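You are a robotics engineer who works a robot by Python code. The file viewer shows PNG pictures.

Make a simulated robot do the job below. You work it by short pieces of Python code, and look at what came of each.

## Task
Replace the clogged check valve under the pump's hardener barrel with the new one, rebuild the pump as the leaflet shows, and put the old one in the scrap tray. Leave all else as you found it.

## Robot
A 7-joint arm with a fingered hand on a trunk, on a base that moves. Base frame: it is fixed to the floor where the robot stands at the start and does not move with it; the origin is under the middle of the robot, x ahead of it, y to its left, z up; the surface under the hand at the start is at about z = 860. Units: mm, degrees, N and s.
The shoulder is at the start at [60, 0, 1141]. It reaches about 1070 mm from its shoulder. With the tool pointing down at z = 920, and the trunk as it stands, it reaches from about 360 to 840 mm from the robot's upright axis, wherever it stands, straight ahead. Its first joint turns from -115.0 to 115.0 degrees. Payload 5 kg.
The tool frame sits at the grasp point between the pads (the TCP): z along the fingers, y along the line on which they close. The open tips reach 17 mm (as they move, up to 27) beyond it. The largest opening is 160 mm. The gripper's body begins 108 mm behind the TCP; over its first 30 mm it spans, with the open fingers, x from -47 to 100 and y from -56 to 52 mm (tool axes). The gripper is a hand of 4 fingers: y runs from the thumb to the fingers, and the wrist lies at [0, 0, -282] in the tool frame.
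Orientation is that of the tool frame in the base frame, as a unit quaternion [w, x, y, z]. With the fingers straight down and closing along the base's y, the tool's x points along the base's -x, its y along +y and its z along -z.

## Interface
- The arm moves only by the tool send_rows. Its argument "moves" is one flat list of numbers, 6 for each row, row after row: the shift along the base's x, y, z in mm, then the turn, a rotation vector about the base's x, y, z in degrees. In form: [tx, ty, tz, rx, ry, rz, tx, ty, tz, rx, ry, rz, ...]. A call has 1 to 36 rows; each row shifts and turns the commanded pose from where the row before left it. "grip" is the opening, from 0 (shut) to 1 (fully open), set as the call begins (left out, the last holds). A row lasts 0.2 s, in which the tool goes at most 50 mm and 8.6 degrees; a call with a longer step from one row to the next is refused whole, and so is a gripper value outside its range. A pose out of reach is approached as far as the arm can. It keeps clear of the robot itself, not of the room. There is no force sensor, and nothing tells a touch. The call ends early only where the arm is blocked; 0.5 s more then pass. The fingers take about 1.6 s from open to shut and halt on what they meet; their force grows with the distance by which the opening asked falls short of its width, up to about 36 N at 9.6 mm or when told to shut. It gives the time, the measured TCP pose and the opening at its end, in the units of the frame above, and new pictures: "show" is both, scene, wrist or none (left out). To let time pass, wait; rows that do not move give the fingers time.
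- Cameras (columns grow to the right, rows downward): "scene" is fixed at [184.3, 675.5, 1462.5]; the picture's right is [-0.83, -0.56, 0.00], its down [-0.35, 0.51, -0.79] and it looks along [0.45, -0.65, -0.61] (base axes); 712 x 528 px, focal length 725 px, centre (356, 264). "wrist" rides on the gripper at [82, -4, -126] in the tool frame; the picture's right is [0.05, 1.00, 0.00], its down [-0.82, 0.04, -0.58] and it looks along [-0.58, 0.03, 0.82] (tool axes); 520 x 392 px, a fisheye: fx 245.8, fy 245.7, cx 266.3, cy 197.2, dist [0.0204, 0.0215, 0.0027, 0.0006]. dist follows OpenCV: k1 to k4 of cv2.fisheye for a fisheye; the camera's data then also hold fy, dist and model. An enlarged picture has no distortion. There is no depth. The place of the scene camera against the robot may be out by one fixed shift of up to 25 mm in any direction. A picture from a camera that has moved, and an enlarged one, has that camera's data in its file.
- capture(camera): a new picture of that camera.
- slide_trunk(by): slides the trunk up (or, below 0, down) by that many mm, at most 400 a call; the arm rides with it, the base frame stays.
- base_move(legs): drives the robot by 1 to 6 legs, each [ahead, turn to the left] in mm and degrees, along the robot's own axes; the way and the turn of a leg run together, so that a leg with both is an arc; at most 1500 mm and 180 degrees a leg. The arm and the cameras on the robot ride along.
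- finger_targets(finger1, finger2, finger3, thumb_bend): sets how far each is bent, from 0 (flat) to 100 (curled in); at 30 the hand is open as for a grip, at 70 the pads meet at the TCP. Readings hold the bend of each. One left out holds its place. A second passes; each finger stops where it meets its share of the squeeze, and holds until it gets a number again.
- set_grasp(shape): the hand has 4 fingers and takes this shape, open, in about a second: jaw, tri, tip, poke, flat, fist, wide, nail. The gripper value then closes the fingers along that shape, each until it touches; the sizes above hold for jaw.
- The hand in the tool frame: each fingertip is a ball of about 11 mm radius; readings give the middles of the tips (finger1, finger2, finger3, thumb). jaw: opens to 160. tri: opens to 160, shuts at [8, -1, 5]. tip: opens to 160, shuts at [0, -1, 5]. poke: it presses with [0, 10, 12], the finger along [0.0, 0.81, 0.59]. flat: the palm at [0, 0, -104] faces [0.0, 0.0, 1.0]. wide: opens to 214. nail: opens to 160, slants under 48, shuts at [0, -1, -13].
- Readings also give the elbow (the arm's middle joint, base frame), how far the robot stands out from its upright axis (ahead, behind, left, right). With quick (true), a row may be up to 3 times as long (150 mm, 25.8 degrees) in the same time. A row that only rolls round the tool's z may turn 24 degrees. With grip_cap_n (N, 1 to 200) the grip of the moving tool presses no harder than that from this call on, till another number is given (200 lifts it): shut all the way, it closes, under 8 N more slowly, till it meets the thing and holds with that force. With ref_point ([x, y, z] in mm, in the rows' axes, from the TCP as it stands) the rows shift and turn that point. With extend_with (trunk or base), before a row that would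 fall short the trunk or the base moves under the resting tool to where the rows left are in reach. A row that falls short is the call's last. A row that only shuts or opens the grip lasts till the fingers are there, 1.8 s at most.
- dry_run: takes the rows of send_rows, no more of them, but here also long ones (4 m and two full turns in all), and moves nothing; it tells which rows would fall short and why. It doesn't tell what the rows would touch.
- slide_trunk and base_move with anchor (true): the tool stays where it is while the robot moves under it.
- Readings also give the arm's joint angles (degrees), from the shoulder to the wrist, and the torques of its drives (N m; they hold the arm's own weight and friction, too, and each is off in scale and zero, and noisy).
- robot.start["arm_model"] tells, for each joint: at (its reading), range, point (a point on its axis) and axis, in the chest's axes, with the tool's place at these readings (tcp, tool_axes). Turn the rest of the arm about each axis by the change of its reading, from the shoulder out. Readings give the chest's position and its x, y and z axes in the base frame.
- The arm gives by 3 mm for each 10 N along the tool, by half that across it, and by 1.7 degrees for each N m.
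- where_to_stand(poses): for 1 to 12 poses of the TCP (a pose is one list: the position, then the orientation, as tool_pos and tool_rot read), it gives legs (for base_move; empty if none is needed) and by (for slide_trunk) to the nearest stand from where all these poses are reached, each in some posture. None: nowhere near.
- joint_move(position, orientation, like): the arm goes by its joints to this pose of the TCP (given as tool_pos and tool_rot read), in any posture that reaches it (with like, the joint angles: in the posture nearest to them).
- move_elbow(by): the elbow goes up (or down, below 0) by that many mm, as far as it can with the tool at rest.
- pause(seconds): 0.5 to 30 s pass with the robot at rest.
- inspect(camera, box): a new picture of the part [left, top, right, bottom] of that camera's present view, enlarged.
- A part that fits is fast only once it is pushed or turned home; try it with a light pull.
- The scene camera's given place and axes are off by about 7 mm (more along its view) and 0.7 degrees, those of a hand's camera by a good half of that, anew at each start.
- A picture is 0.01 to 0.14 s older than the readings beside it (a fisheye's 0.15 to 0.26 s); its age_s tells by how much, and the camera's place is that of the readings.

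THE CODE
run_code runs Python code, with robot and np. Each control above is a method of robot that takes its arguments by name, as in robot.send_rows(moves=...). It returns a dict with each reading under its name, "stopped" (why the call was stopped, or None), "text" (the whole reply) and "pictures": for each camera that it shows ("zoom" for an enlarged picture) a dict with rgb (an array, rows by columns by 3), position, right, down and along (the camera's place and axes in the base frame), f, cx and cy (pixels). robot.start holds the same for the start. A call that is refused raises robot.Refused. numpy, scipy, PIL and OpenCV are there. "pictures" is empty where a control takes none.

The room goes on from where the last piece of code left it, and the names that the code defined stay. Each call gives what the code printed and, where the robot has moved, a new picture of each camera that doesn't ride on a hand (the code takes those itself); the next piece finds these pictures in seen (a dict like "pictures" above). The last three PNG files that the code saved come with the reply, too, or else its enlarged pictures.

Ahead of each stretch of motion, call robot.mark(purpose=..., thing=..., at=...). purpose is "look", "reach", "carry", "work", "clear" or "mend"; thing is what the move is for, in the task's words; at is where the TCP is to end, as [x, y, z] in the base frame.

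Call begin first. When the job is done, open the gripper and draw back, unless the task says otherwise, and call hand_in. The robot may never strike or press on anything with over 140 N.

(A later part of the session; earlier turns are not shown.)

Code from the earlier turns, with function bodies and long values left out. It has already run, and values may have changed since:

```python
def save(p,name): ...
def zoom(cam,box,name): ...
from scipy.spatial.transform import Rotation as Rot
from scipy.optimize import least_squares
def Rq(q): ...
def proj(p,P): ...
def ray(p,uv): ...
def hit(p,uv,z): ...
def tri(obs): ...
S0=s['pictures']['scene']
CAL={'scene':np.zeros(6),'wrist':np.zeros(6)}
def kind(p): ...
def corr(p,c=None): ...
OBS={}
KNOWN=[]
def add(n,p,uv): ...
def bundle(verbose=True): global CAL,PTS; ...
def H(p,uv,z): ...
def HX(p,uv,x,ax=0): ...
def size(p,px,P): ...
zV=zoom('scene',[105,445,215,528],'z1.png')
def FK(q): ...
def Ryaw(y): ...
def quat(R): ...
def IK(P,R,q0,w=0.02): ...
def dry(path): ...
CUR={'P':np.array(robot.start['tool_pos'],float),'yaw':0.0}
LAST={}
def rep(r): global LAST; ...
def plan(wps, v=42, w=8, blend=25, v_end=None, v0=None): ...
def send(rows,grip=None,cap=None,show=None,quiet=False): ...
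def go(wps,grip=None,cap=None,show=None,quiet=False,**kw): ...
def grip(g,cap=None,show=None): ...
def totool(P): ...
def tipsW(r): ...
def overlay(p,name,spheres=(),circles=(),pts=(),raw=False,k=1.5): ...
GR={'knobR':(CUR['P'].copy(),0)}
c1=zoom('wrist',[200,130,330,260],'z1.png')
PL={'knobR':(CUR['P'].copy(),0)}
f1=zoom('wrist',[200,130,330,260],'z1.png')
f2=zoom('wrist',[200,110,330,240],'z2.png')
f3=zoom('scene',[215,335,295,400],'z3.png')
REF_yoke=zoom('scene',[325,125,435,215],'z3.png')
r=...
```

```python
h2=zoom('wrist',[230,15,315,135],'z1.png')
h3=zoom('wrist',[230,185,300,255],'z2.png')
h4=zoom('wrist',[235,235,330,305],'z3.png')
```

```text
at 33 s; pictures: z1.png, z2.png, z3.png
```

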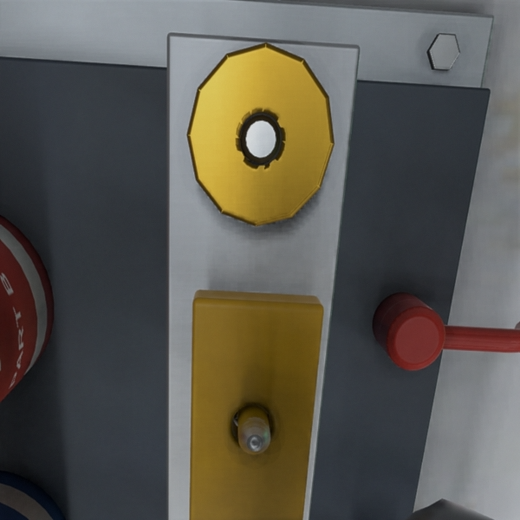

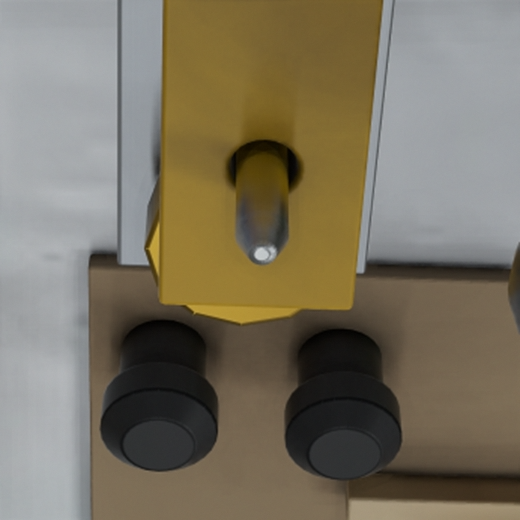

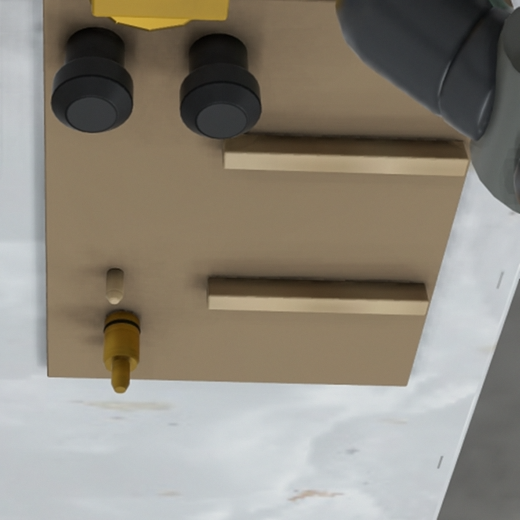

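```python
add('studR',h2,(261,139));add('plateRf',h2,(359,46));add('yokeRf',h2,(323,305));add('baseRf',h2,(493,15))
add('yokeLf',h3,(353,309));add('plateLf',h3,(366,273));add('mat1',h3,(89,266))
add('pinR',h2,(255,443));add('pinR',REF_yoke,(446,92));add('pinL',h3,(263,253));add('pinL',REF_yoke,(218,269))
add('knobRm',h3,(157,445));add('mat3',h4,(47,376));add('valveTop',h4,(120,388))
add('rail1a',h4,(224,152));add('rail1b',h4,(223,168));add('rail2a',h4,(208,294));add('rail2b',h4,(208,309))
add('peg1',h4,(114,299));add('peg1',zV,(428,122))
add('yokeLb',h3,(159,304));add('yokeLb',REF_yoke,(110,361));add('yokeRb',h2,(193,301));add('yokeRb',REF_yoke,(466,104))
def vkey(p): return tuple(np.round(p['position'],1))
VP={}
def corr(p,c=None,vp=None):
    c=(c or CAL)[kind(p)].copy()
    vp=VP if vp is None else vp
    if kind(p)=='wrist': c=c+vp.get(vkey(p),0)
    R=np.c_[p['right'],p['down'],p['along']]
    U,_,Vt=np.linalg.svd(R);R=U@Vt
    R2=R@Rot.from_rotvec(np.radians(c[3:6])).as_matrix()
    q=dict(p);q['position']=p['position']+R@c[:3];q['right'],q['down'],q['along']=R2.T
    return q
def bundle(verbose=True):
    global CAL,PTS,VP
    names=[n for n in OBS if len(OBS[n])>1]
    views=sorted({vkey(p) for n in names for p,uv in OBS[n] if kind(p)=='wrist'})
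    X0=[tri([(corr(p),uv) for p,uv in OBS[n]])[0] for n in names]
    keys=['scene']+views
    def pre(p,uv):
        R=np.c_[p['right'],p['down'],p['along']];U,_,Vt=np.linalg.svd(R);R=U@Vt
        return R,p['position'],R.T@ray(p,uv)
    O=[(i,0 if kind(p)=='scene' else 1+views.index(vkey(p)),*pre(p,uv)) for i,n in enumerate(names) for p,uv in OBS[n]]
    oi=np.array([o[0] for o in O]);ov=np.array([o[1] for o in O]);oR=np.array([o[2] for o in O]);oP=np.array([o[3] for o in O]);oD=np.array([o[4] for o in O])
    K=[(kind(p),*pre(p,uv),np.array(P),sg) for p,uv,P,sg in KNOWN]
    nv=len(views)
    def res(x):
        V=x[12:12+6*nv].reshape(-1,6);X=x[12+6*nv:].reshape(-1,3)
        C=np.vstack([x[:6],x[6:12]+V])[ov]
        pos=oP+np.einsum('nij,nj->ni',oR,C[:,:3])
        D=np.einsum('nij,nj->ni',oR,Rot.from_rotvec(np.radians(C[:,3:])).apply(oD))
        d=X[oi]-pos;L=np.linalg.norm(d,axis=1)
        sg=np.where(ov==0,0.35,0.15+L*0.001)
        r=[x[:3]/14,x[3:6]/0.6,x[6:9]/3.5,x[9:12]/0.4,(V/[.35,.35,.35,.13,.13,.13]).ravel(),(np.cross(d,D)/sg[:,None]).ravel()]
        for k,R,P0,D0,P,s in K:
            c=x[:6] if k=='scene' else x[6:12]
            r.append(np.cross(P-P0-R@c[:3],R@Rot.from_rotvec(np.radians(c[3:])).apply(D0))/s)
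        return np.concatenate(r)
    sol=least_squares(res,np.r_[CAL['scene'],CAL['wrist'],np.zeros(6*nv),np.ravel(X0)],loss='soft_l1')
    x=sol.x;CAL={'scene':x[:6],'wrist':x[6:12]};VP={v:x[12+6*i:18+6*i] for i,v in enumerate(views)}
    PTS={n:x[12+6*nv+3*i:15+6*nv+3*i] for i,n in enumerate(names)}
    if verbose:
        print({k:np.round(v,2).tolist() for k,v in CAL.items()},sol.cost)
        for v in views: print(v,np.round(VP[v],2).tolist())
        for n in names: print(n,PTS[n],[round(float(np.linalg.norm(np.cross(PTS[n]-corr(p)['position'],ray(corr(p),uv)))),1) for p,uv in OBS[n]])
bundle()
Y=[PTS[k] for k in ['yokeRf','yokeLf','yokeLb','yokeRb']];print(np.mean(Y,axis=0),np.degrees(np.arctan2(*( (Y[0]+Y[3]-Y[1]-Y[2])[:2]*[1,-1]))))
```

```text
{'scene': [8.75, -12.5, 0.76, 0.13, -0.29, 0.14], 'wrist': [-0.59, -4.26, -4.78, -0.33, 0.4, 0.03]} 55.98948810014005
(np.float64(423.8), np.float64(-208.8), np.float64(1209.5)) [0.09, 0.05, 0.03, -0.07, 0.11, 0.02]
(np.float64(506.8), np.float64(72.5), np.float64(1211.2)) [0.12, 0.12, 0.0, -0.04, 0.05, 0.0]
(np.float64(509.5), np.float64(-12.2), np.float64(1191.5)) [-0.16, 0.05, 0.08, -0.04, -0.01, 0.02]
(np.float64(511.4), np.float64(-18.4), np.float64(1242.2)) [0.23, -0.23, -0.16, 0.24, -0.06, -0.04]
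(np.float64(517.3), np.float64(265.2), np.float64(1029.5)) [0.07, 0.57, 0.1, -0.13, -0.02, 0.05]
(np.float64(520.4), np.float64(265.8), np.float64(1019.0)) [-0.0, -0.41, 0.0, 0.14, -0.0, 0.0]
(np.float64(594.6), np.float64(-46.1), np.float64(1200.1)) [-0.22, -0.09, -0.19, -0.01, 0.03, -0.01]
mat1 [617.8 243.6 866.9] [0.1, 0.7, 0.5, 0.4]
mat2 [449.5 238.9 866.5] [0.1, 0.7, 0.9]
studL [ 586.   120.7 1002.1] [0.2, 0.3, 0.2, 0.0]
knobL [ 586.5   74.7 1072.7] [0.7, 0.2, 0.4, 0.1]
spoutB [534.6  72.6 933.5] [0.2, 0.8]
yokeLf [ 574.4   96.2 1038.5] [0.5, 0.6, 0.9, 0.3]
plateLf [566.  136.4 985.9] [0.1, 0.3, 0.2, 0.3]
baseRf [516.5 -93.5 868.9] [0.1, 0.2, 0.4]
scr1 [418.8 253.1 861.4] [0.0, 0.1]
scr2 [421.9 103.5 861.1] [0.0, 0.1]
knobR [ 588.8   -8.4 1072.9] [0.1, 0.7, 0.4]
studR [ 590.2  -55.3 1001.9] [0.3, 0.0, 0.4, 0.2]
plateRf [570.9 -72.3 985.5] [0.1, 0.3, 0.1]
yokeRf [ 577.9  -31.3 1039.1] [0.1, 0.3, 0.2]
hole1 [687.1 277.5 887.3] [0.1, 0.3, 0.1]
blk1 [668.1 254.3 887.1] [0.1, 0.2, 0.2]
blk2 [707.2 255.2 887.4] [0.1, 0.3, 0.1]
nubR [ 678.    -6.7 1047.5] [0.3, 0.8]
valveTop [579.4 435.1 901.7] [0.8, 0.8, 0.4, 0.9]
hole2 [686.2 331.4 887.3] [0.1, 0.1]
blk3 [705.  354.7 887.2] [0.2, 0.2]
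rail1a [546.7 311.7 876.7] [0.1, 0.1, 0.5]
rail1b [546.  321.2 877. ] [0.1, 0.2, 0.3]
rail2a [544.6 401.3 876.5] [0.3, 0.2, 0.2]
rail2b [544.  410.8 877.1] [0.1, 0.0, 0.2]
mat3 [612.2 482.1 866.9] [0.3, 0.3, 0.4]
knobRm [598.6 269.9 900.4] [0.2, 0.2, 0.2]
pinR [ 588.5  -10.2 1053.3] [0.0, 0.0]
pinL [ 586.8   75.3 1053.4] [0.2, 0.2]
peg1 [585.  401.7 881.1] [0.4, 0.1]
yokeLb [ 598.    96.2 1039.6] [0.1, 0.0]
yokeRb [ 598.7  -30.6 1039.1] [2.5, 2.6]
[ 587.2   32.7 1039.1] 0.9640289715231901
at 33 s; pictures: none, as the robot has not moved
```

```python
OBS['yokeRb']=OBS['yokeRb'][:1]
robot.mark(purpose='reach',thing='yellow yoke',at=[586.7,32.5,1038])
r=go([([586.7,32,1038],91.3)],v=16,v0=8,v_end=3,grip=42)
r=grip(0,cap=25)
GR['yoke']=(np.array(r['tool_pos']),91.3)
i1=zoom('wrist',[170,40,370,280],'z1.png')
i2=zoom('scene',[325,110,445,215],'z2.png')
```

```text
t 34.0 stop None pos [588.3, 32.9, 1038.7] err [1.6 0.9 0.7] rot err [-0.16, -0.16, -0.25] gap 43.1
   tips [[29.5, 30.5, 6.2], [-0.8, 30.9, 6.5], [-29.9, 30.4, 6.0], [0.4, -34.0, 3.4]] q [50.0, 46.8, 79.0, 100.9, -74.1, 88.7, -166.6] tau [-0.12, -18.81, 11.3, -9.78, 0.19, 0.3, -0.23]
t 35.5 stop None pos [588.2, 32.7, 1039.2] err [1.5 0.7 1.2] rot err [-0.32, -0.17, -0.33] gap 22.5
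   tips [[30.1, 20.5, 7.0], [-0.5, 17.8, 7.3], [-29.1, 18.4, 5.4], [0.4, -26.8, 4.7]] q [50.0, 46.8, 79.0, 100.9, -74.1, 88.7, -166.6] tau [-0.61, -18.22, 10.57, -9.55, 0.08, 0.26, -0.28]
at 36 s; pictures: scene, z1.png, z2.png
```

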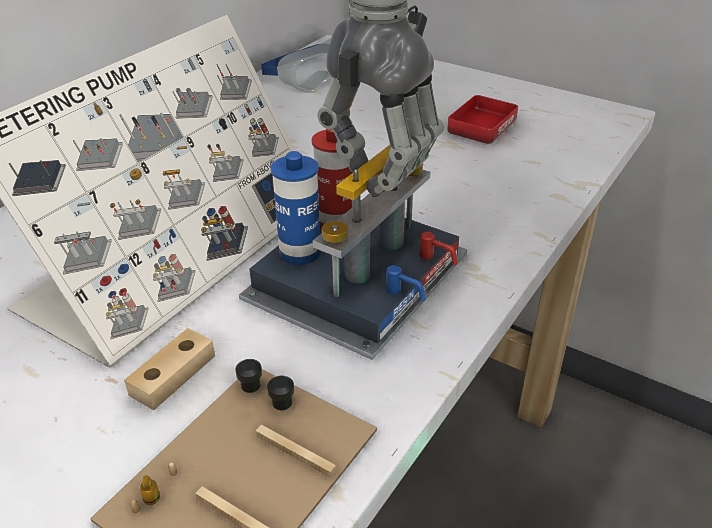

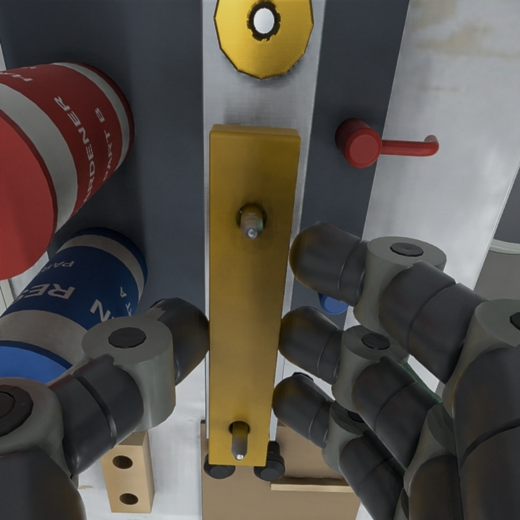

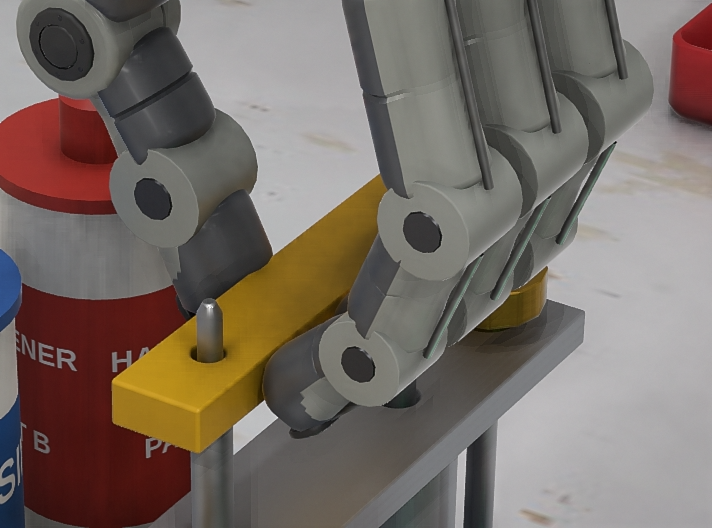

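```python
print(H(REF_yoke,(212,399),1039),H(i2,(201,412),1039))
print(H(REF_yoke,(218,269),1053.3),H(i2,(208,302),1053.3))
print([H(i1,uv,1039) for uv in [(209,135),(300,138),(268,465),(209,464)]])
print([H(i1,uv,1053.3) for uv in [(252,233),(240,457)]])
```

```text
[ 574.4   95.8 1039. ] [ 576.9   94.8 1039. ]
[ 587.1   75.2 1053.3] [ 588.9   74.3 1053.3]
[array([ 602.3,  -32.3, 1039. ]), array([ 578.8,  -33.3, 1039. ]), array([ 575.,   93., 1039.]), array([ 599.8,   94.1, 1039. ])]
[array([ 589.8,  -12.5, 1053.3]), array([ 587.8,   72.7, 1053.3])]
at 36 s; pictures: none, as the robot has not moved
```

```python
print('yoke bottom',HX(REF_yoke,(212,447),574.4))
robot.mark(purpose='carry',thing='yellow yoke',at=[531,361,888.5])
r=go([([585,32.5,1041],91.3),([585,32.5,1078],91.3)],v=12,v0=3,v_end=10,blend=2)
j1=zoom('wrist',[170,40,370,280],'z1.png')
j2=zoom('scene',[325,95,445,215],'z2.png')
```

```text
yoke bottom [ 574.4   96.  1028.2]
t 37.5 stop None pos [585.2, 32.6, 1078.2] err [0.2 0.1 0.2] rot err [-0.24, -0.25, -0.25] gap 20.9
   tips [[30.1, 18.7, 6.2], [0.1, 17.6, 6.0], [-30.0, 18.5, 6.9], [0.3, -24.2, 3.5]] q [51.2, 44.4, 81.5, 98.5, -73.0, 93.1, -170.1] tau [-1.39, -17.2, 10.1, -10.8, 0.13, 0.4, -0.3]
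at 37 s; pictures: scene, z1.png, z2.png
```

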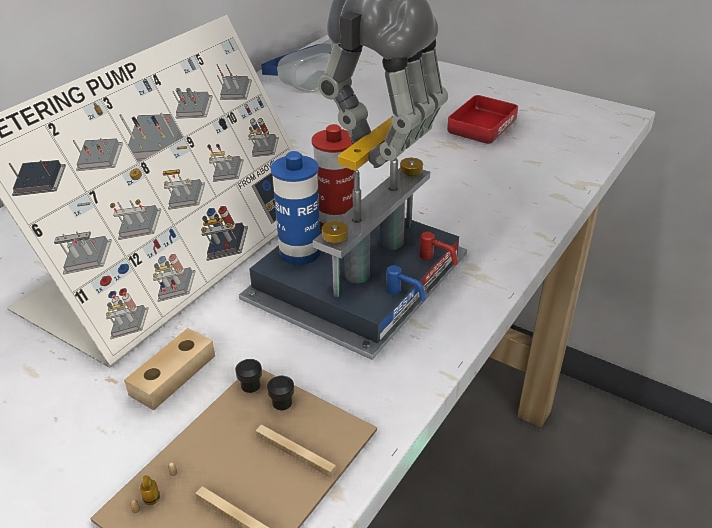

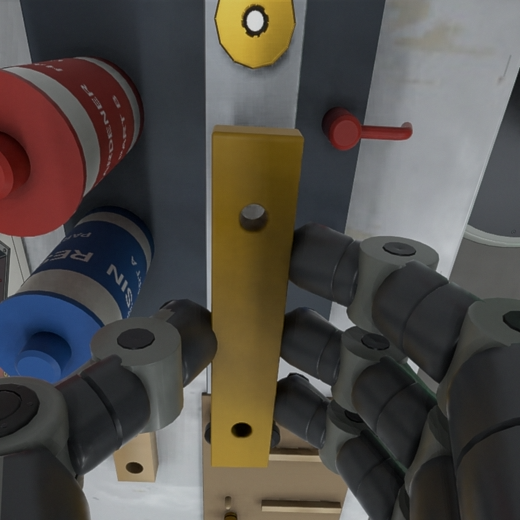

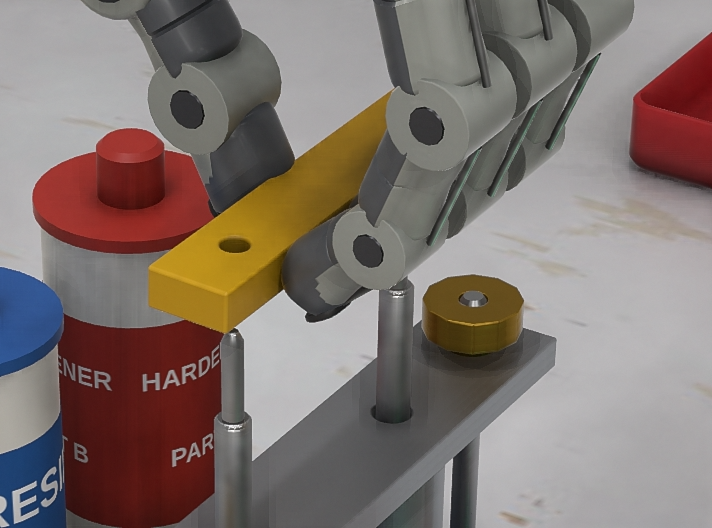

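```python
r=go([([580,150,1085],91.3),([532,360,1040],91.3),([532,360,903],91.3)],blend=60,show='wrist')
save(r['pictures']['wrist'],'z1.png')
k1=zoom('wrist',[190,70,400,280],'z2.png')
k2=zoom('scene',[130,370,350,528],'z3.png')
```

```text
t 40.6 stop None pos [533.4, 361.9, 903.6] err [1.4 1.9 0.6] rot err [-0.32, -0.17, -0.25] gap 20.8
   tips [[29.8, 16.9, 5.7], [-0.2, 17.1, 6.3], [-29.7, 17.6, 5.8], [0.3, -24.2, 3.5]] q [4.6, 61.4, 66.6, 92.5, -83.4, 80.9, -128.1] tau [0.07, -24.39, 11.8, -7.63, 0.26, 0.18, -0.2]
at 41 s; pictures: scene, z1.png, z2.png, z3.png
```

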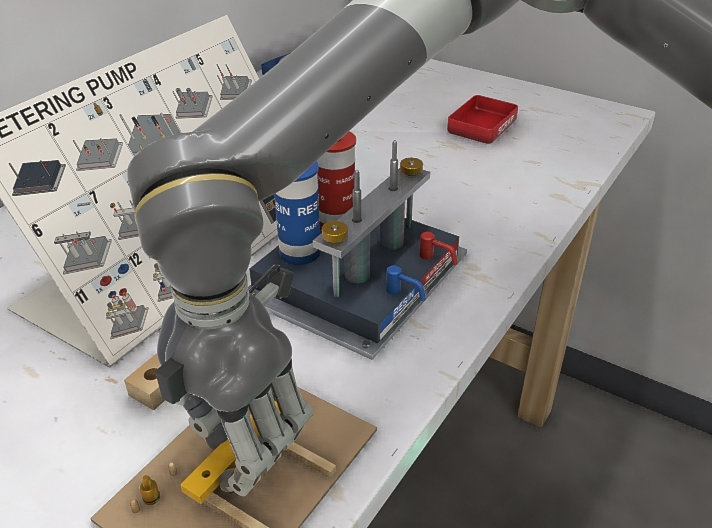

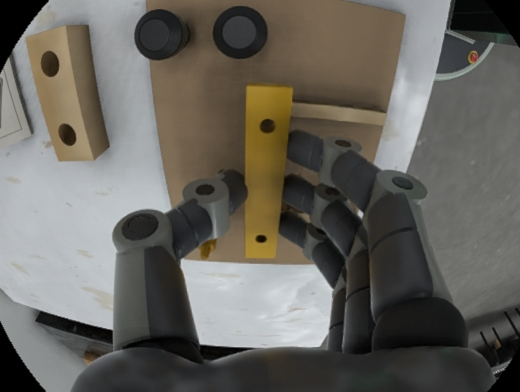

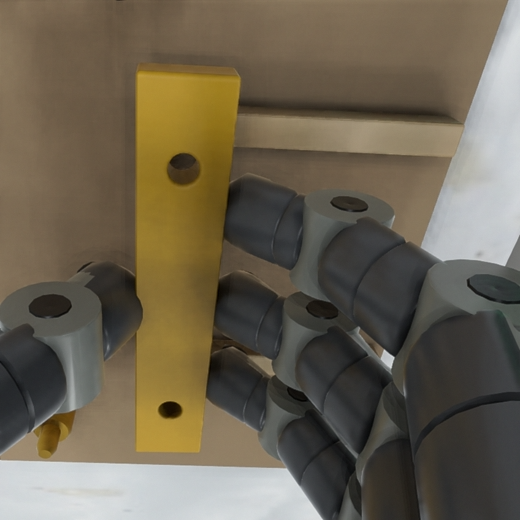

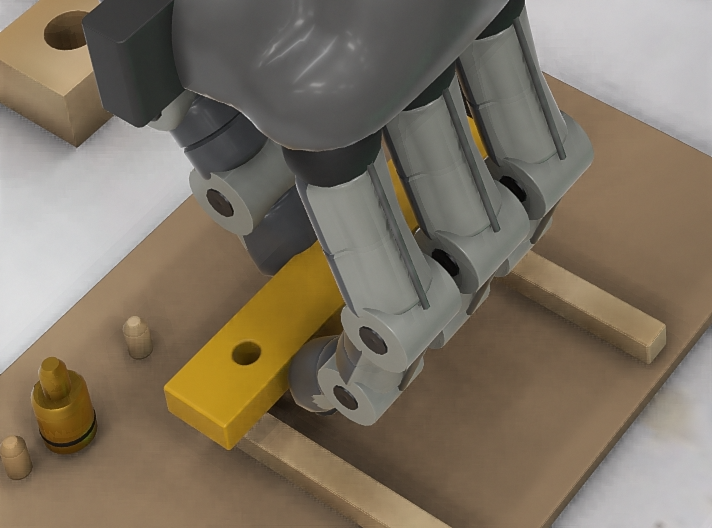

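```python
print([H(k1,uv,876.7) for uv in [(236,147),(451,156),(238,114),(462,123)]])
print(tipsW(r))
print([H(k1,uv,903.5) for uv in [(136,71),(241,75),(201,451),(136,451)]],[H(k2,uv,903.5) for uv in [(164,387),(228,430)]])
```

```text
[array([519.8, 318.6, 876.7]), array([455.2, 316.6, 876.7]), array([520.5, 309.3, 876.7]), array([455.7, 307.1, 876.7])]
[[517.1 331.8 898. ]
 [516.3 361.8 897.3]
 [515.3 391.2 897.6]
 [557.6 362.  900.2]]
[array([548.1, 295.6, 903.5]), array([524.4, 294.7, 903.5]), array([521.2, 422. , 903.5]), array([545.1, 423.6, 903.5])] [array([546.2, 422.8, 903.5]), array([521.1, 422.9, 903.5])]
at 41 s; pictures: none, as the robot has not moved
```

```python
r=go([([531,357.7,894],91.3),([531,357.7,887.3],91.3)],v=6,v0=5,v_end=2,blend=3)
PL['yoke']=(CUR['P'].copy(),91.3,np.array(r['tool_pos']))
l0=zoom('wrist',[190,70,400,280],'z1.png')
robot.mark(purpose='clear',thing='yellow yoke',at=[531,357.7,940])
r=grip(42)
l1=zoom('wrist',[190,70,400,280],'z2.png')
r=go([([531,357.7,945],91.3)],v=25,v0=6)
```

```text
t 41.5 stop None pos [531.8, 358.5, 890.1] err [0.8 0.8 2.8] rot err [-0.24, -0.25, -0.25] gap 20.8
   tips [[29.8, 16.9, 5.7], [-0.2, 17.1, 6.3], [-29.7, 17.6, 5.8], [0.3, -24.2, 3.5]] q [4.7, 62.3, 65.7, 93.4, -83.9, 79.2, -126.8] tau [0.44, -24.13, 11.8, -8.28, 0.23, 0.29, -0.22]
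t 43.0 stop None pos [530.6, 357.5, 887.4] err [-0.4 -0.2  0.1] rot err [-0.32, -0.17, -0.33] gap 44.2
   tips [[30.7, 37.2, 5.4], [0.5, 30.6, 6.1], [-29.9, 30.5, 5.8], [0.1, -33.9, 4.1]] q [4.6, 62.4, 65.6, 93.3, -83.9, 79.1, -126.8] tau [0.14, -24.1, 11.66, -6.78, 0.27, 0.67, -0.3]
t 44.6 stop None pos [531.2, 358.0, 945.8] err [0.2 0.3 0.8] rot err [-0.24, -0.25, -0.33] gap 41.8
   tips [[29.6, 32.6, 7.2], [0.5, 30.6, 6.1], [-29.9, 30.5, 5.8], [0.1, -33.9, 4.1]] q [6.0, 57.8, 68.9, 92.4, -81.1, 84.1, -130.8] tau [-0.81, -23.32, 11.4, -8.53, 0.27, 0.46, -0.32]
at 45 s; pictures: scene, z1.png, z2.png
```

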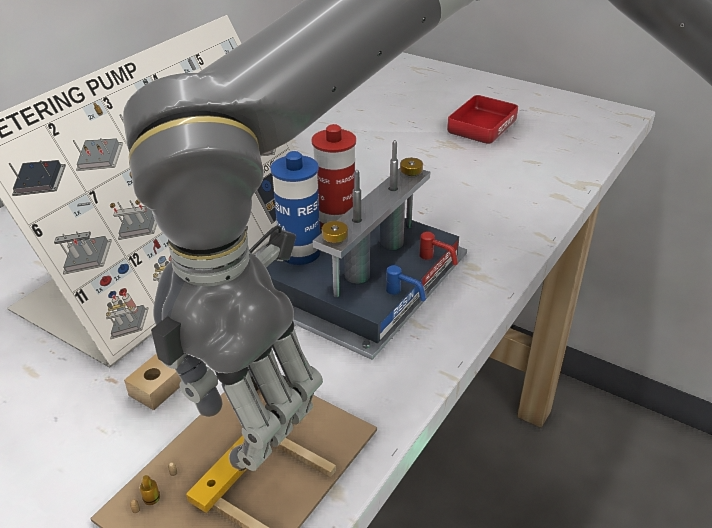

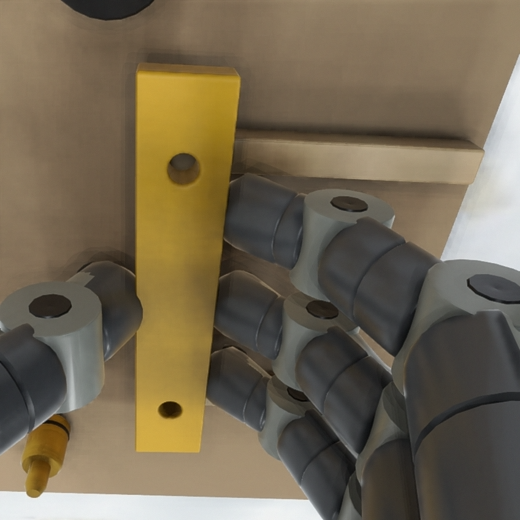

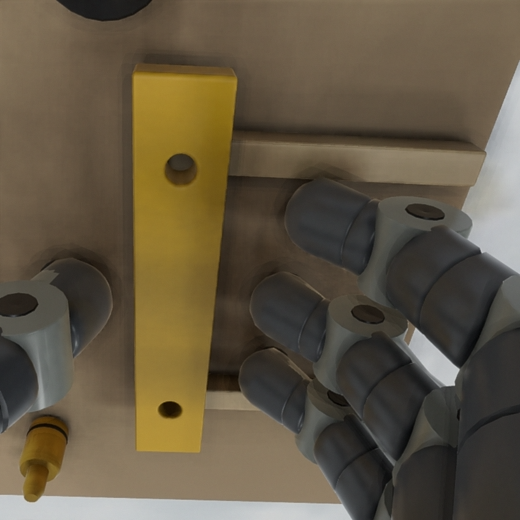

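```python
REF_pump=zoom('scene',[305,130,445,265],'z1.png')
y=91.3
dry([([560,300,1060],y),([584,120.7,1050],y),([584,120.7,1003],y),([584,120.7,1040],y),([600,203,1000],y),([600,203,880],y),([600,203,1090],y),([588,-55,1090],y),([588,-55,1003],y),([588,-55,1090],y),([603,335,1050],y),([603,335,885],y)])
print(H(S0,(373,353),868),H(S0,(239,293),868))
```

```text
would fall short: row 8, 9, 10, 11 (row 8: joint 7 at its end (1 is at the shoulder); short by 65.0 mm and 0.0 degrees; another posture of the arm reaches the last pose; with extend_with the robot looks for a place from which the rows are in reach)
fingertips at the last pose, as now bent (base frame): [[572.0, 305.0, 879.0], [573.0, 335.0, 880.0], [572.0, 365.0, 880.0], [638.0, 336.0, 882.0]]
[513.1 150.4 868. ] [717.3 156.2 868. ]
at 45 s; pictures: scene, z1.png
```

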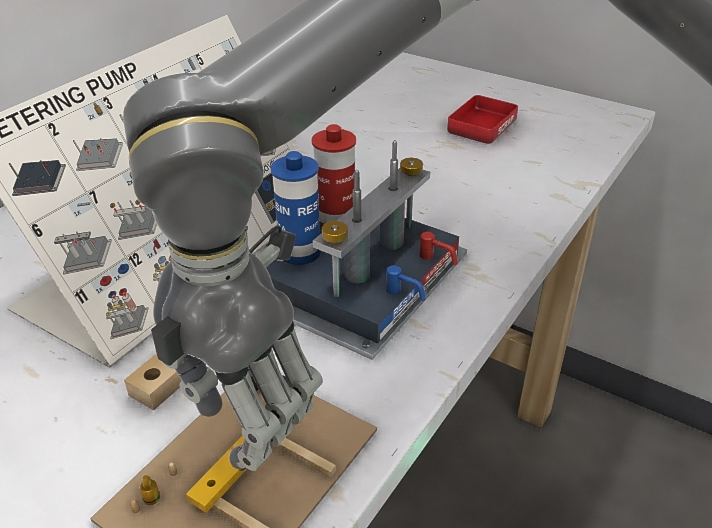

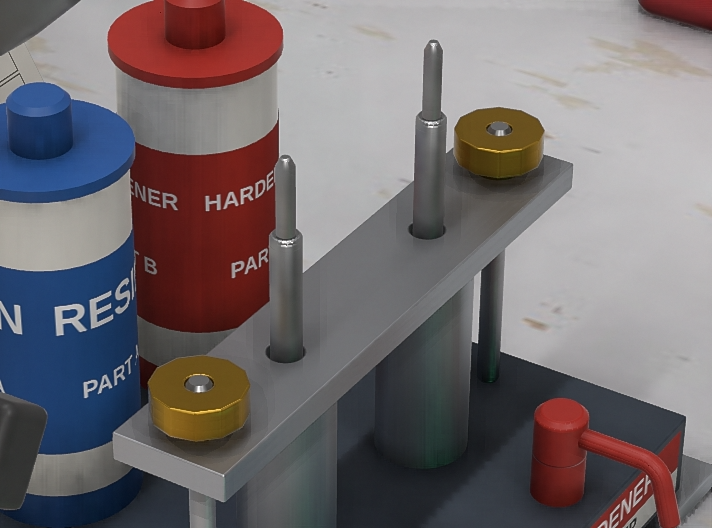

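```python
for yy in (86,83,80,76):
    print(yy)
    dry([([600,196,1000],y),([600,196,880],y),([600,196,1090],y),([588,-55,1085],yy),([588,-55,1003],yy),([588,-55,1085],yy),([603,335,1050],y),([603,335,885],y)])
```

```text
86
would fall short: row 6 (row 6: joint 7 at its end (1 is at the shoulder); short by 9.0 mm and 1.0 degrees; another posture of the arm reaches the last pose; with extend_with the robot looks for a place from which the rows are in reach)
fingertips at the last pose, as now bent (base frame): [[572.0, 305.0, 879.0], [573.0, 335.0, 880.0], [572.0, 365.0, 880.0], [638.0, 336.0, 882.0]]
83
every row is in reach
fingertips at the last pose, as now bent (base frame): [[572.0, 305.0, 879.0], [573.0, 335.0, 880.0], [572.0, 365.0, 880.0], [638.0, 336.0, 882.0]]
80
every row is in reach
fingertips at the last pose, as now bent (base frame): [[572.0, 305.0, 879.0], [573.0, 335.0, 880.0], [572.0, 365.0, 880.0], [638.0, 336.0, 882.0]]
76
every row is in reach
fingertips at the last pose, as now bent (base frame): [[572.0, 305.0, 879.0], [573.0, 335.0, 880.0], [572.0, 365.0, 880.0], [638.0, 336.0, 882.0]]
at 45 s; pictures: scene
```

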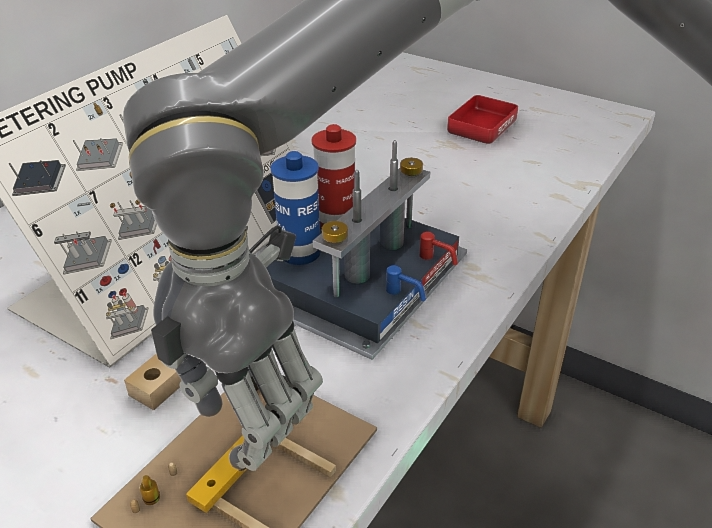

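```python
robot.mark(purpose='reach',thing='left brass nut',at=[584.5,121,1003])
r=go([([540,340,1020],88),([584.5,121,1075],78),([584.5,121,1026],78)],grip=46,blend=45,show='wrist')
save(r['pictures']['wrist'],'z1.png')
m1=zoom('wrist',[200,90,330,220],'z2.png')
m2=zoom('scene',[280,150,400,260],'z3.png')
```

```text
t 47.3 stop None pos [584.8, 122.2, 1026.0] err [0.3 1.2 0. ] rot err [-0.02, -0.16, 0.23] gap 45.3
   tips [[29.5, 33.9, 5.8], [0.0, 32.5, 6.4], [-29.4, 33.6, 6.1], [0.5, -36.4, 4.0]] q [38.7, 47.5, 76.5, 99.9, -74.0, 87.1, -144.0] tau [0.07, -18.71, 10.35, -10.12, 0.28, 0.28, -0.15]
at 47 s; pictures: scene, z1.png, z2.png, z3.png
```

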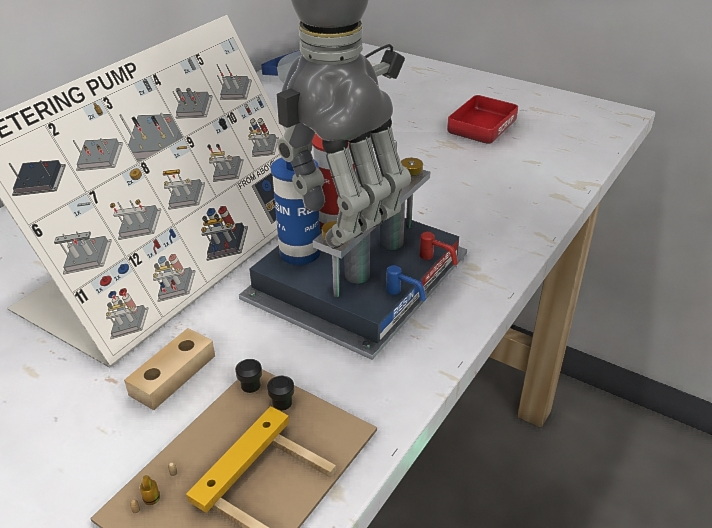

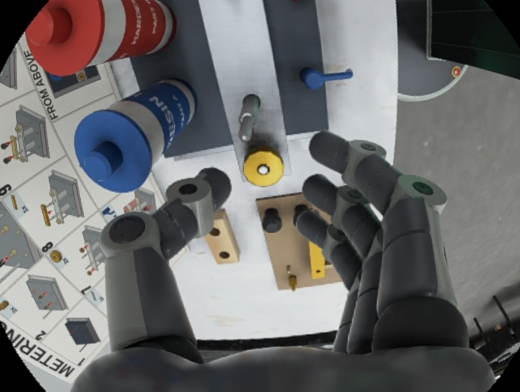

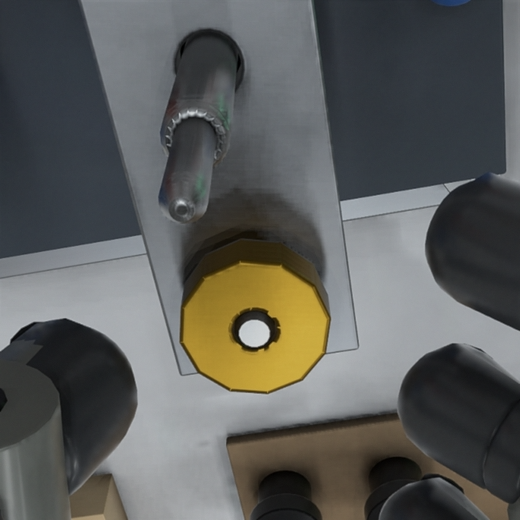

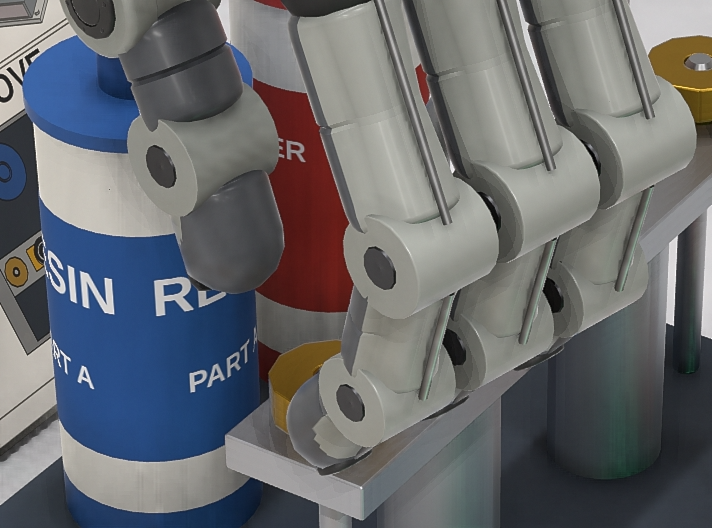

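```python
add('studL',m1,(254,333));add('plateLf',m1,(358,348));add('pinL',m1,(182,209));add('mat1',m1,(227,443))
add('plateLb',m1,(181,375));add('plateLb',m2,(225,434));add('plateLf',m2,(362,489))
bundle(False)
for k in ['studL','studR','pinL','pinR','plateLf','plateLb','plateRf','mat1']: print(k,PTS[k])
print(CAL, H(m1,(254,333),PTS['studL'][2]))
def TL(P,r=None):
    r=r or LAST; return Rq(r['tool_rot']).inv().apply(np.array(P)-np.array(r['tool_pos']))
print(TL(PTS['studL']))
```

```text
studL [ 586.4  120.3 1001.8]
studR [ 590.5  -55.5 1001.7]
pinL [ 587.3   74.4 1053. ]
pinR [ 588.8  -10.4 1053.2]
plateLf [566.3 136.3 985.5]
plateLb [605.6 137.2 985.8]
plateRf [571.3 -72.5 985.3]
mat1 [618.1 243.3 866.6]
{'scene': array([  8.9, -12.2,   1.1,   0.1,  -0.3,   0.2]), 'wrist': array([-0.8, -4.1, -4.3, -0.3,  0.4,  0. ])} [ 586.5  120.3 1001.8]
[ 1.5 -1.8 24.2]
at 47 s; pictures: none, as the robot has not moved
```

```python
r=go([([583.5,120.3,1002.6],78)],v=10,v0=7,v_end=2.5,grip=42)
r=grip(23,cap=20)
GR['nutL']=(np.array(r['tool_pos']),78)
n1=zoom('wrist',[200,120,330,250],'z1.png')
robot.mark(purpose='work',thing='left brass nut',at=[583.5,120.3,1008])
r=send(np.array([[0,0,2,0],[0,0,2,0],[0,0,2,0]]))
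n2=zoom('wrist',[200,120,330,250],'z2.png')
n3=zoom('scene',[290,170,390,260],'z3.png')
```

```text
t 48.4 stop None pos [584.2, 121.6, 1004.5] err [0.7 1.3 1.9] rot err [0.14, -0.18, 0.23] gap 42.6
   tips [[29.9, 31.6, 6.2], [0.0, 30.8, 5.5], [-29.6, 30.6, 5.8], [0.7, -33.5, 4.2]] q [38.2, 48.9, 75.0, 101.2, -74.8, 84.5, -142.0] tau [-0.77, -19.59, 10.9, -8.7, 0.16, 0.35, -0.22]
t 49.9 stop None pos [586.9, 121.3, 1003.4] err [3.4 1.  0.8] rot err [-0.05, -0.48, 0.3] gap 25.9
   tips [[30.1, 13.3, 3.0], [0.1, 22.7, 6.7], [-30.1, 15.5, 3.1], [0.0, -24.8, 2.1]] q [38.1, 49.0, 74.9, 101.0, -74.9, 84.4, -142.2] tau [-1.4, -19.06, 10.7, -6.35, 1.74, 2.12, -0.27]
t 51.0 stop None pos [584.2, 121.3, 1010.1] err [0.7 1.  1.5] rot err [0.06, -0.25, 0.23] gap 25.9
   tips [[30.2, 17.9, 4.3], [0.7, 21.5, 4.9], [-30.1, 19.6, 5.1], [0.1, -24.8, 3.2]] q [38.3, 48.4, 75.3, 100.9, -74.4, 85.0, -142.6] tau [-0.51, -18.55, 10.62, -8.44, 0.8, 1.1, -0.28]
at 51 s; pictures: scene, z1.png, z2.png, z3.png
```

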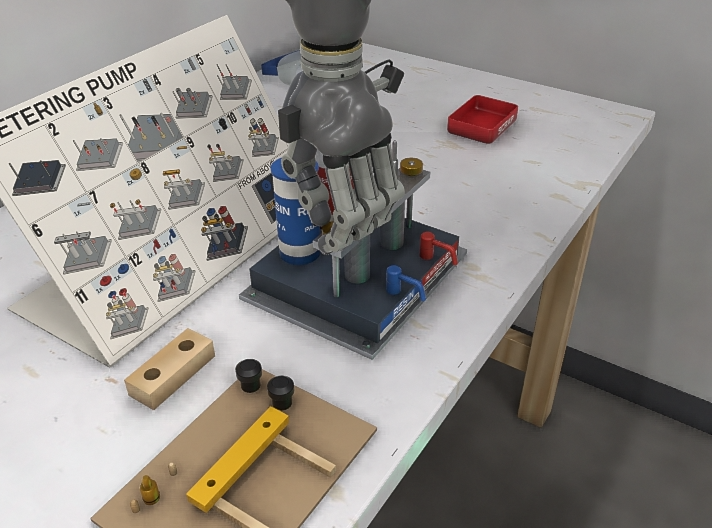

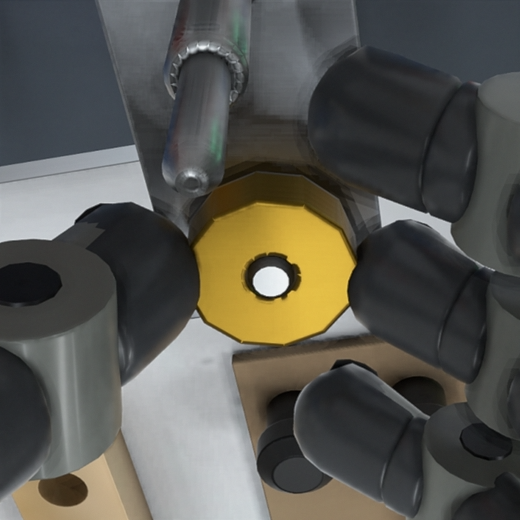

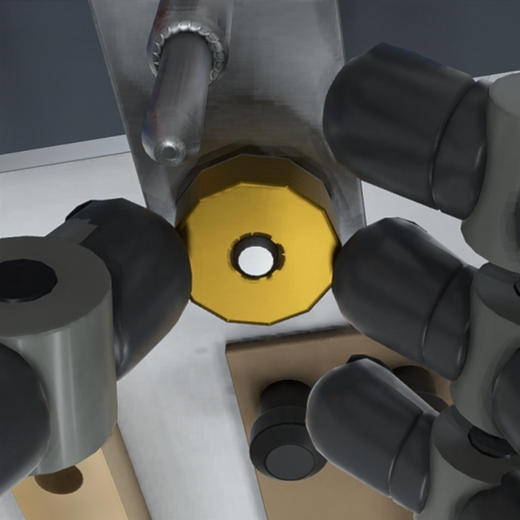

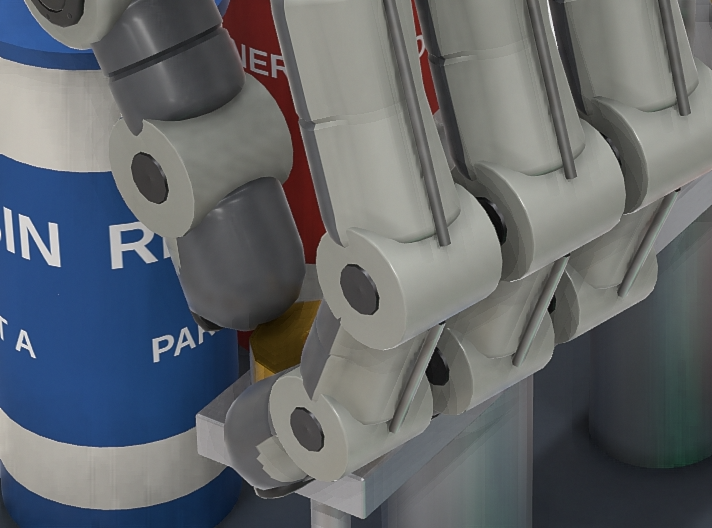

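```python
robot.mark(purpose='mend',thing='left brass nut',at=[584,120.5,1000.5])
r=go([([583.5,122,1020],78),([575,135,1075],76)],grip=42,v=25,v0=4,blend=5)
r=rep(robot.set_grasp(shape='tip'))
r=grip(42)
r=go([([583.5,120.3,1050],76),([583.5,120.3,1012],76),([583.5,120.3,1000],76)],v=20,v_end=2,blend=8)
print(TL(PTS['studL']))
n1=zoom('wrist',[200,120,330,250],'z1.png')
n3=zoom('scene',[290,170,390,260],'z3.png')
```

```text
t 52.9 stop None pos [576.8, 134.8, 1075.4] err [ 1.8 -0.2  0.4] rot err [-0.09, -0.07, 0.03] gap 42.6
   tips [[30.2, 30.9, 6.1], [-0.1, 32.6, 6.0], [-29.9, 31.9, 6.0], [0.2, -33.0, 3.9]] q [38.3, 43.2, 78.8, 97.1, -71.2, 92.2, -145.0] tau [-0.72, -18.92, 9.96, -10.66, 0.1, 0.54, -0.25]
t 53.8 stop None pos [576.9, 134.6, 1075.3] err [ 1.9 -0.4  0.3] rot err [-0.09, -0.07, 0.03] gap 160.2
   tips [[29.8, 121.7, -13.1], [0.1, 88.1, 7.1], [-29.6, 120.0, -10.7], [0.3, -88.2, 5.3]] q [38.3, 43.2, 78.7, 97.1, -71.2, 92.2, -145.1] tau [-0.42, -17.61, 10.18, -10.63, 0.25, 0.43, -0.18]
t 56.7 stop None pos [577.0, 134.6, 1075.3] err [ 2.  -0.4  0.3] rot err [-0.18, -0.14, 0.03] gap 41.0
   tips [[30.0, 125.1, -15.6], [0.2, 31.2, 7.5], [-30.7, 122.5, -12.3], [-0.2, -33.6, 4.6]] q [38.3, 43.2, 78.7, 97.1, -71.2, 92.1, -145.0] tau [-0.4, -17.06, 9.86, -10.02, 0.31, 0.39, -0.31]
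t 58.9 stop None pos [584.0, 120.6, 999.9] err [ 0.5  0.3 -0.1] rot err [-0.09, -0.07, 0.03] gap 41.6
   tips [[30.0, 125.1, -15.6], [0.1, 32.0, 7.0], [-29.9, 123.6, -13.1], [-0.2, -33.6, 4.6]] q [37.8, 48.9, 74.4, 101.3, -74.7, 84.2, -139.6] tau [-0.58, -20.06, 10.4, -8.99, 0.3, 0.39, -0.26]
[-0.3 -2.4 -1.9]
at 59 s; pictures: scene, z1.png, z3.png
```

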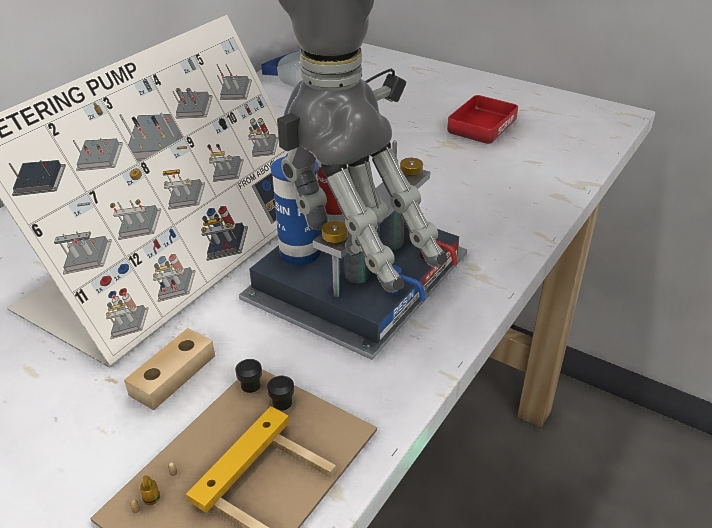

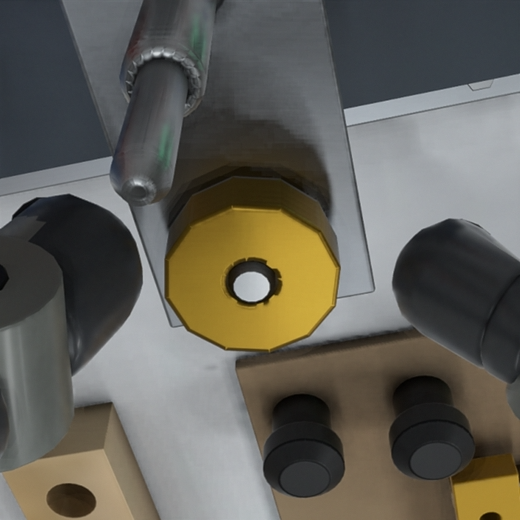

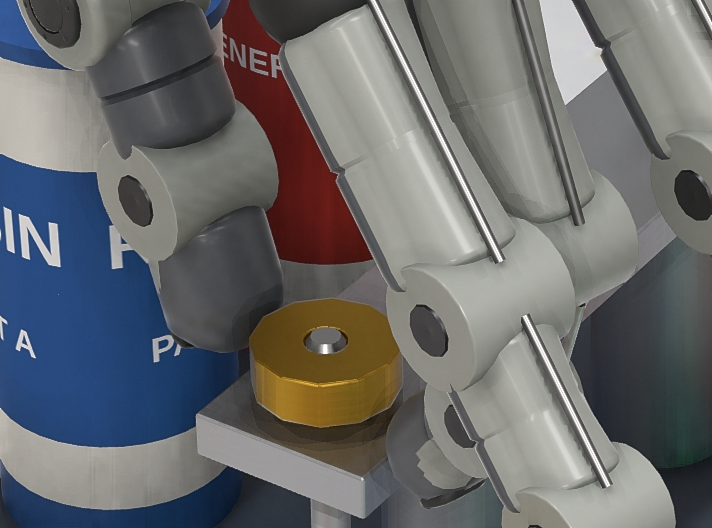

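```python
r=grip(0,cap=25)
GR['nutL']=(np.array(r['tool_pos']),76)
n1=zoom('wrist',[200,120,330,250],'z1.png')
robot.mark(purpose='work',thing='left brass nut',at=[583.5,120.3,1004])
r=send(np.array([[0,0,1.3,0],[0,0,1.3,0],[0,0,1.4,0]]))
n2=zoom('wrist',[200,120,330,250],'z2.png')
n3=zoom('scene',[290,170,390,260],'z3.png')
```

```text
t 60.6 stop None pos [583.8, 120.7, 999.9] err [ 0.3  0.4 -0.1] rot err [-0.05, 0.25, 0.35] gap 25.3
   tips [[30.2, 109.7, -3.1], [-1.0, 20.7, 6.0], [-29.3, 111.3, -4.4], [0.0, -26.9, 3.7]] q [37.6, 49.1, 74.3, 100.9, -74.6, 84.7, -140.5] tau [-0.29, -19.23, 10.7, -10.02, 0.26, 0.55, -0.12]
t 61.7 stop None pos [584.2, 120.8, 1001.9] err [ 0.7  0.5 -2.1] rot err [-0.26, 0.52, 0.51] gap 25.2
   tips [[29.8, 94.4, 4.8], [-0.5, 20.4, 6.9], [-29.3, 96.1, 3.9], [0.0, -26.9, 3.7]] q [37.6, 49.0, 74.3, 100.8, -74.5, 84.9, -140.7] tau [-0.58, -22.7, 13.55, -11.73, 0.2, 0.36, 0.0]
at 62 s; pictures: scene, z1.png, z2.png, z3.png
```

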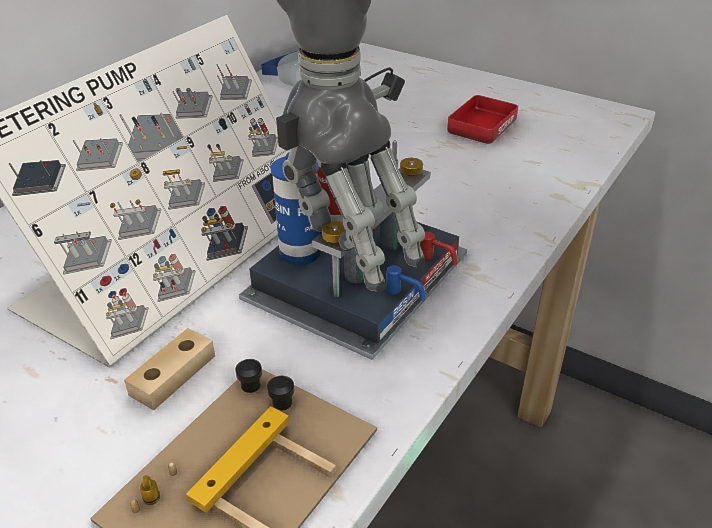

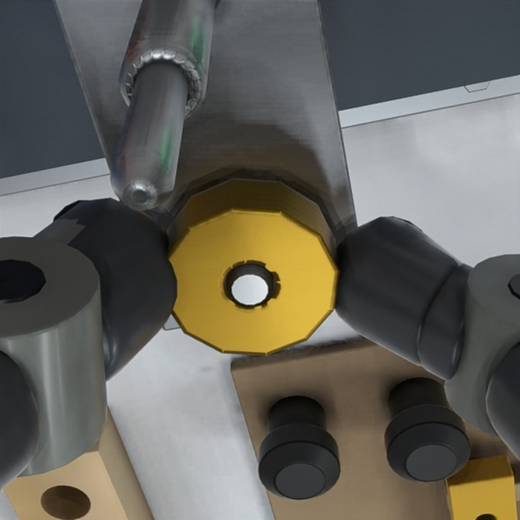

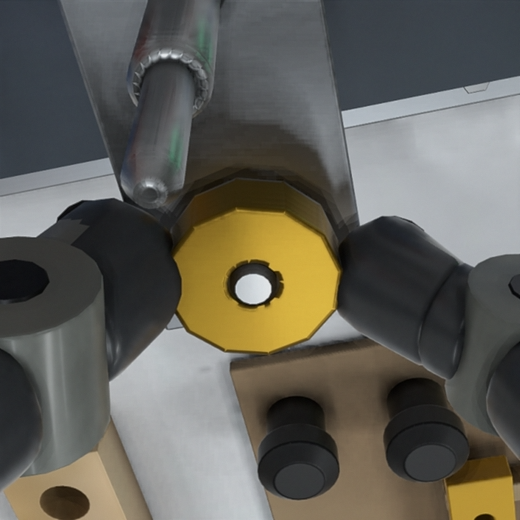

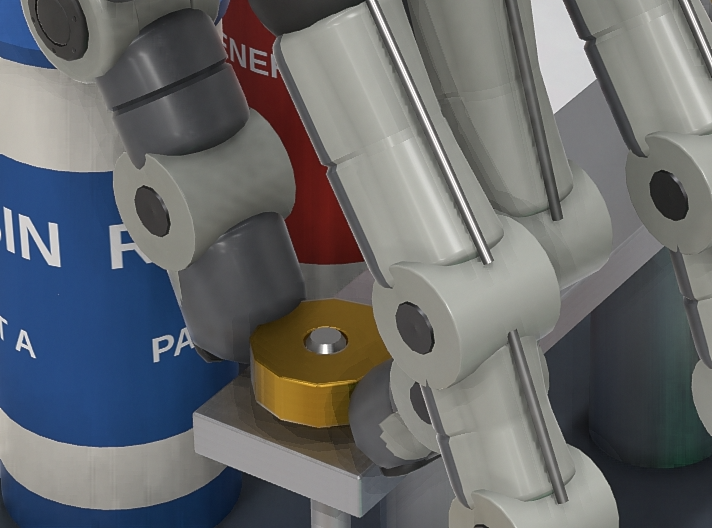

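```python
def turn(dy,off=(0,-2.4),dz=0,step=8,**kw):
    off=np.array([off[0],off[1],0.])
    ax=CUR['P']+Ryaw(CUR['yaw']).apply(off)
    n=int(np.ceil(abs(dy)/step));ys=CUR['yaw']+np.linspace(0,dy,n+1)
    P=np.array([np.r_[ax-Ryaw(y).apply(off)+[0,0,dz*i/n],y] for i,y in enumerate(ys)])
    return send(np.diff(P,axis=0),**kw)
print(robot.dry_run(moves=[0,0,0,0,0,8]*5)['text'])
robot.mark(purpose='work',thing='left brass nut',at=[584,120.3,1001.5])
r=turn(24,dz=-2.5,step=6)
n2=zoom('wrist',[200,120,330,250],'z2.png')
n3=zoom('scene',[290,170,390,260],'z3.png')
```

```text
would fall short: row 5 (row 5: joint 7 at its end (1 is at the shoulder); short by 0.0 mm and 6.0 degrees; another posture of the arm reaches the last pose; with extend_with the robot looks for a place from which the rows are in reach)
fingertips at the last pose, as now bent (base frame): [[513.0, 53.0, 1000.0], [566.0, 112.0, 998.0], [485.0, 106.0, 1001.0], [608.0, 133.0, 1001.0]]
t 62.9 stop None pos [584.1, 120.7, 1002.1] err [0.6 1.4 0.6] rot err [0.21, 0.42, -0.27] gap 24.1
   tips [[30.4, 94.9, 5.2], [-0.1, 19.8, 6.2], [-29.3, 94.9, 3.9], [0.3, -26.5, 3.1]] q [38.1, 50.3, 75.6, 100.7, -76.0, 86.0, -163.9] tau [-0.52, -20.36, 11.51, -10.79, -0.19, -0.01, -0.49]
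at 63 s; pictures: scene, z2.png, z3.png
```

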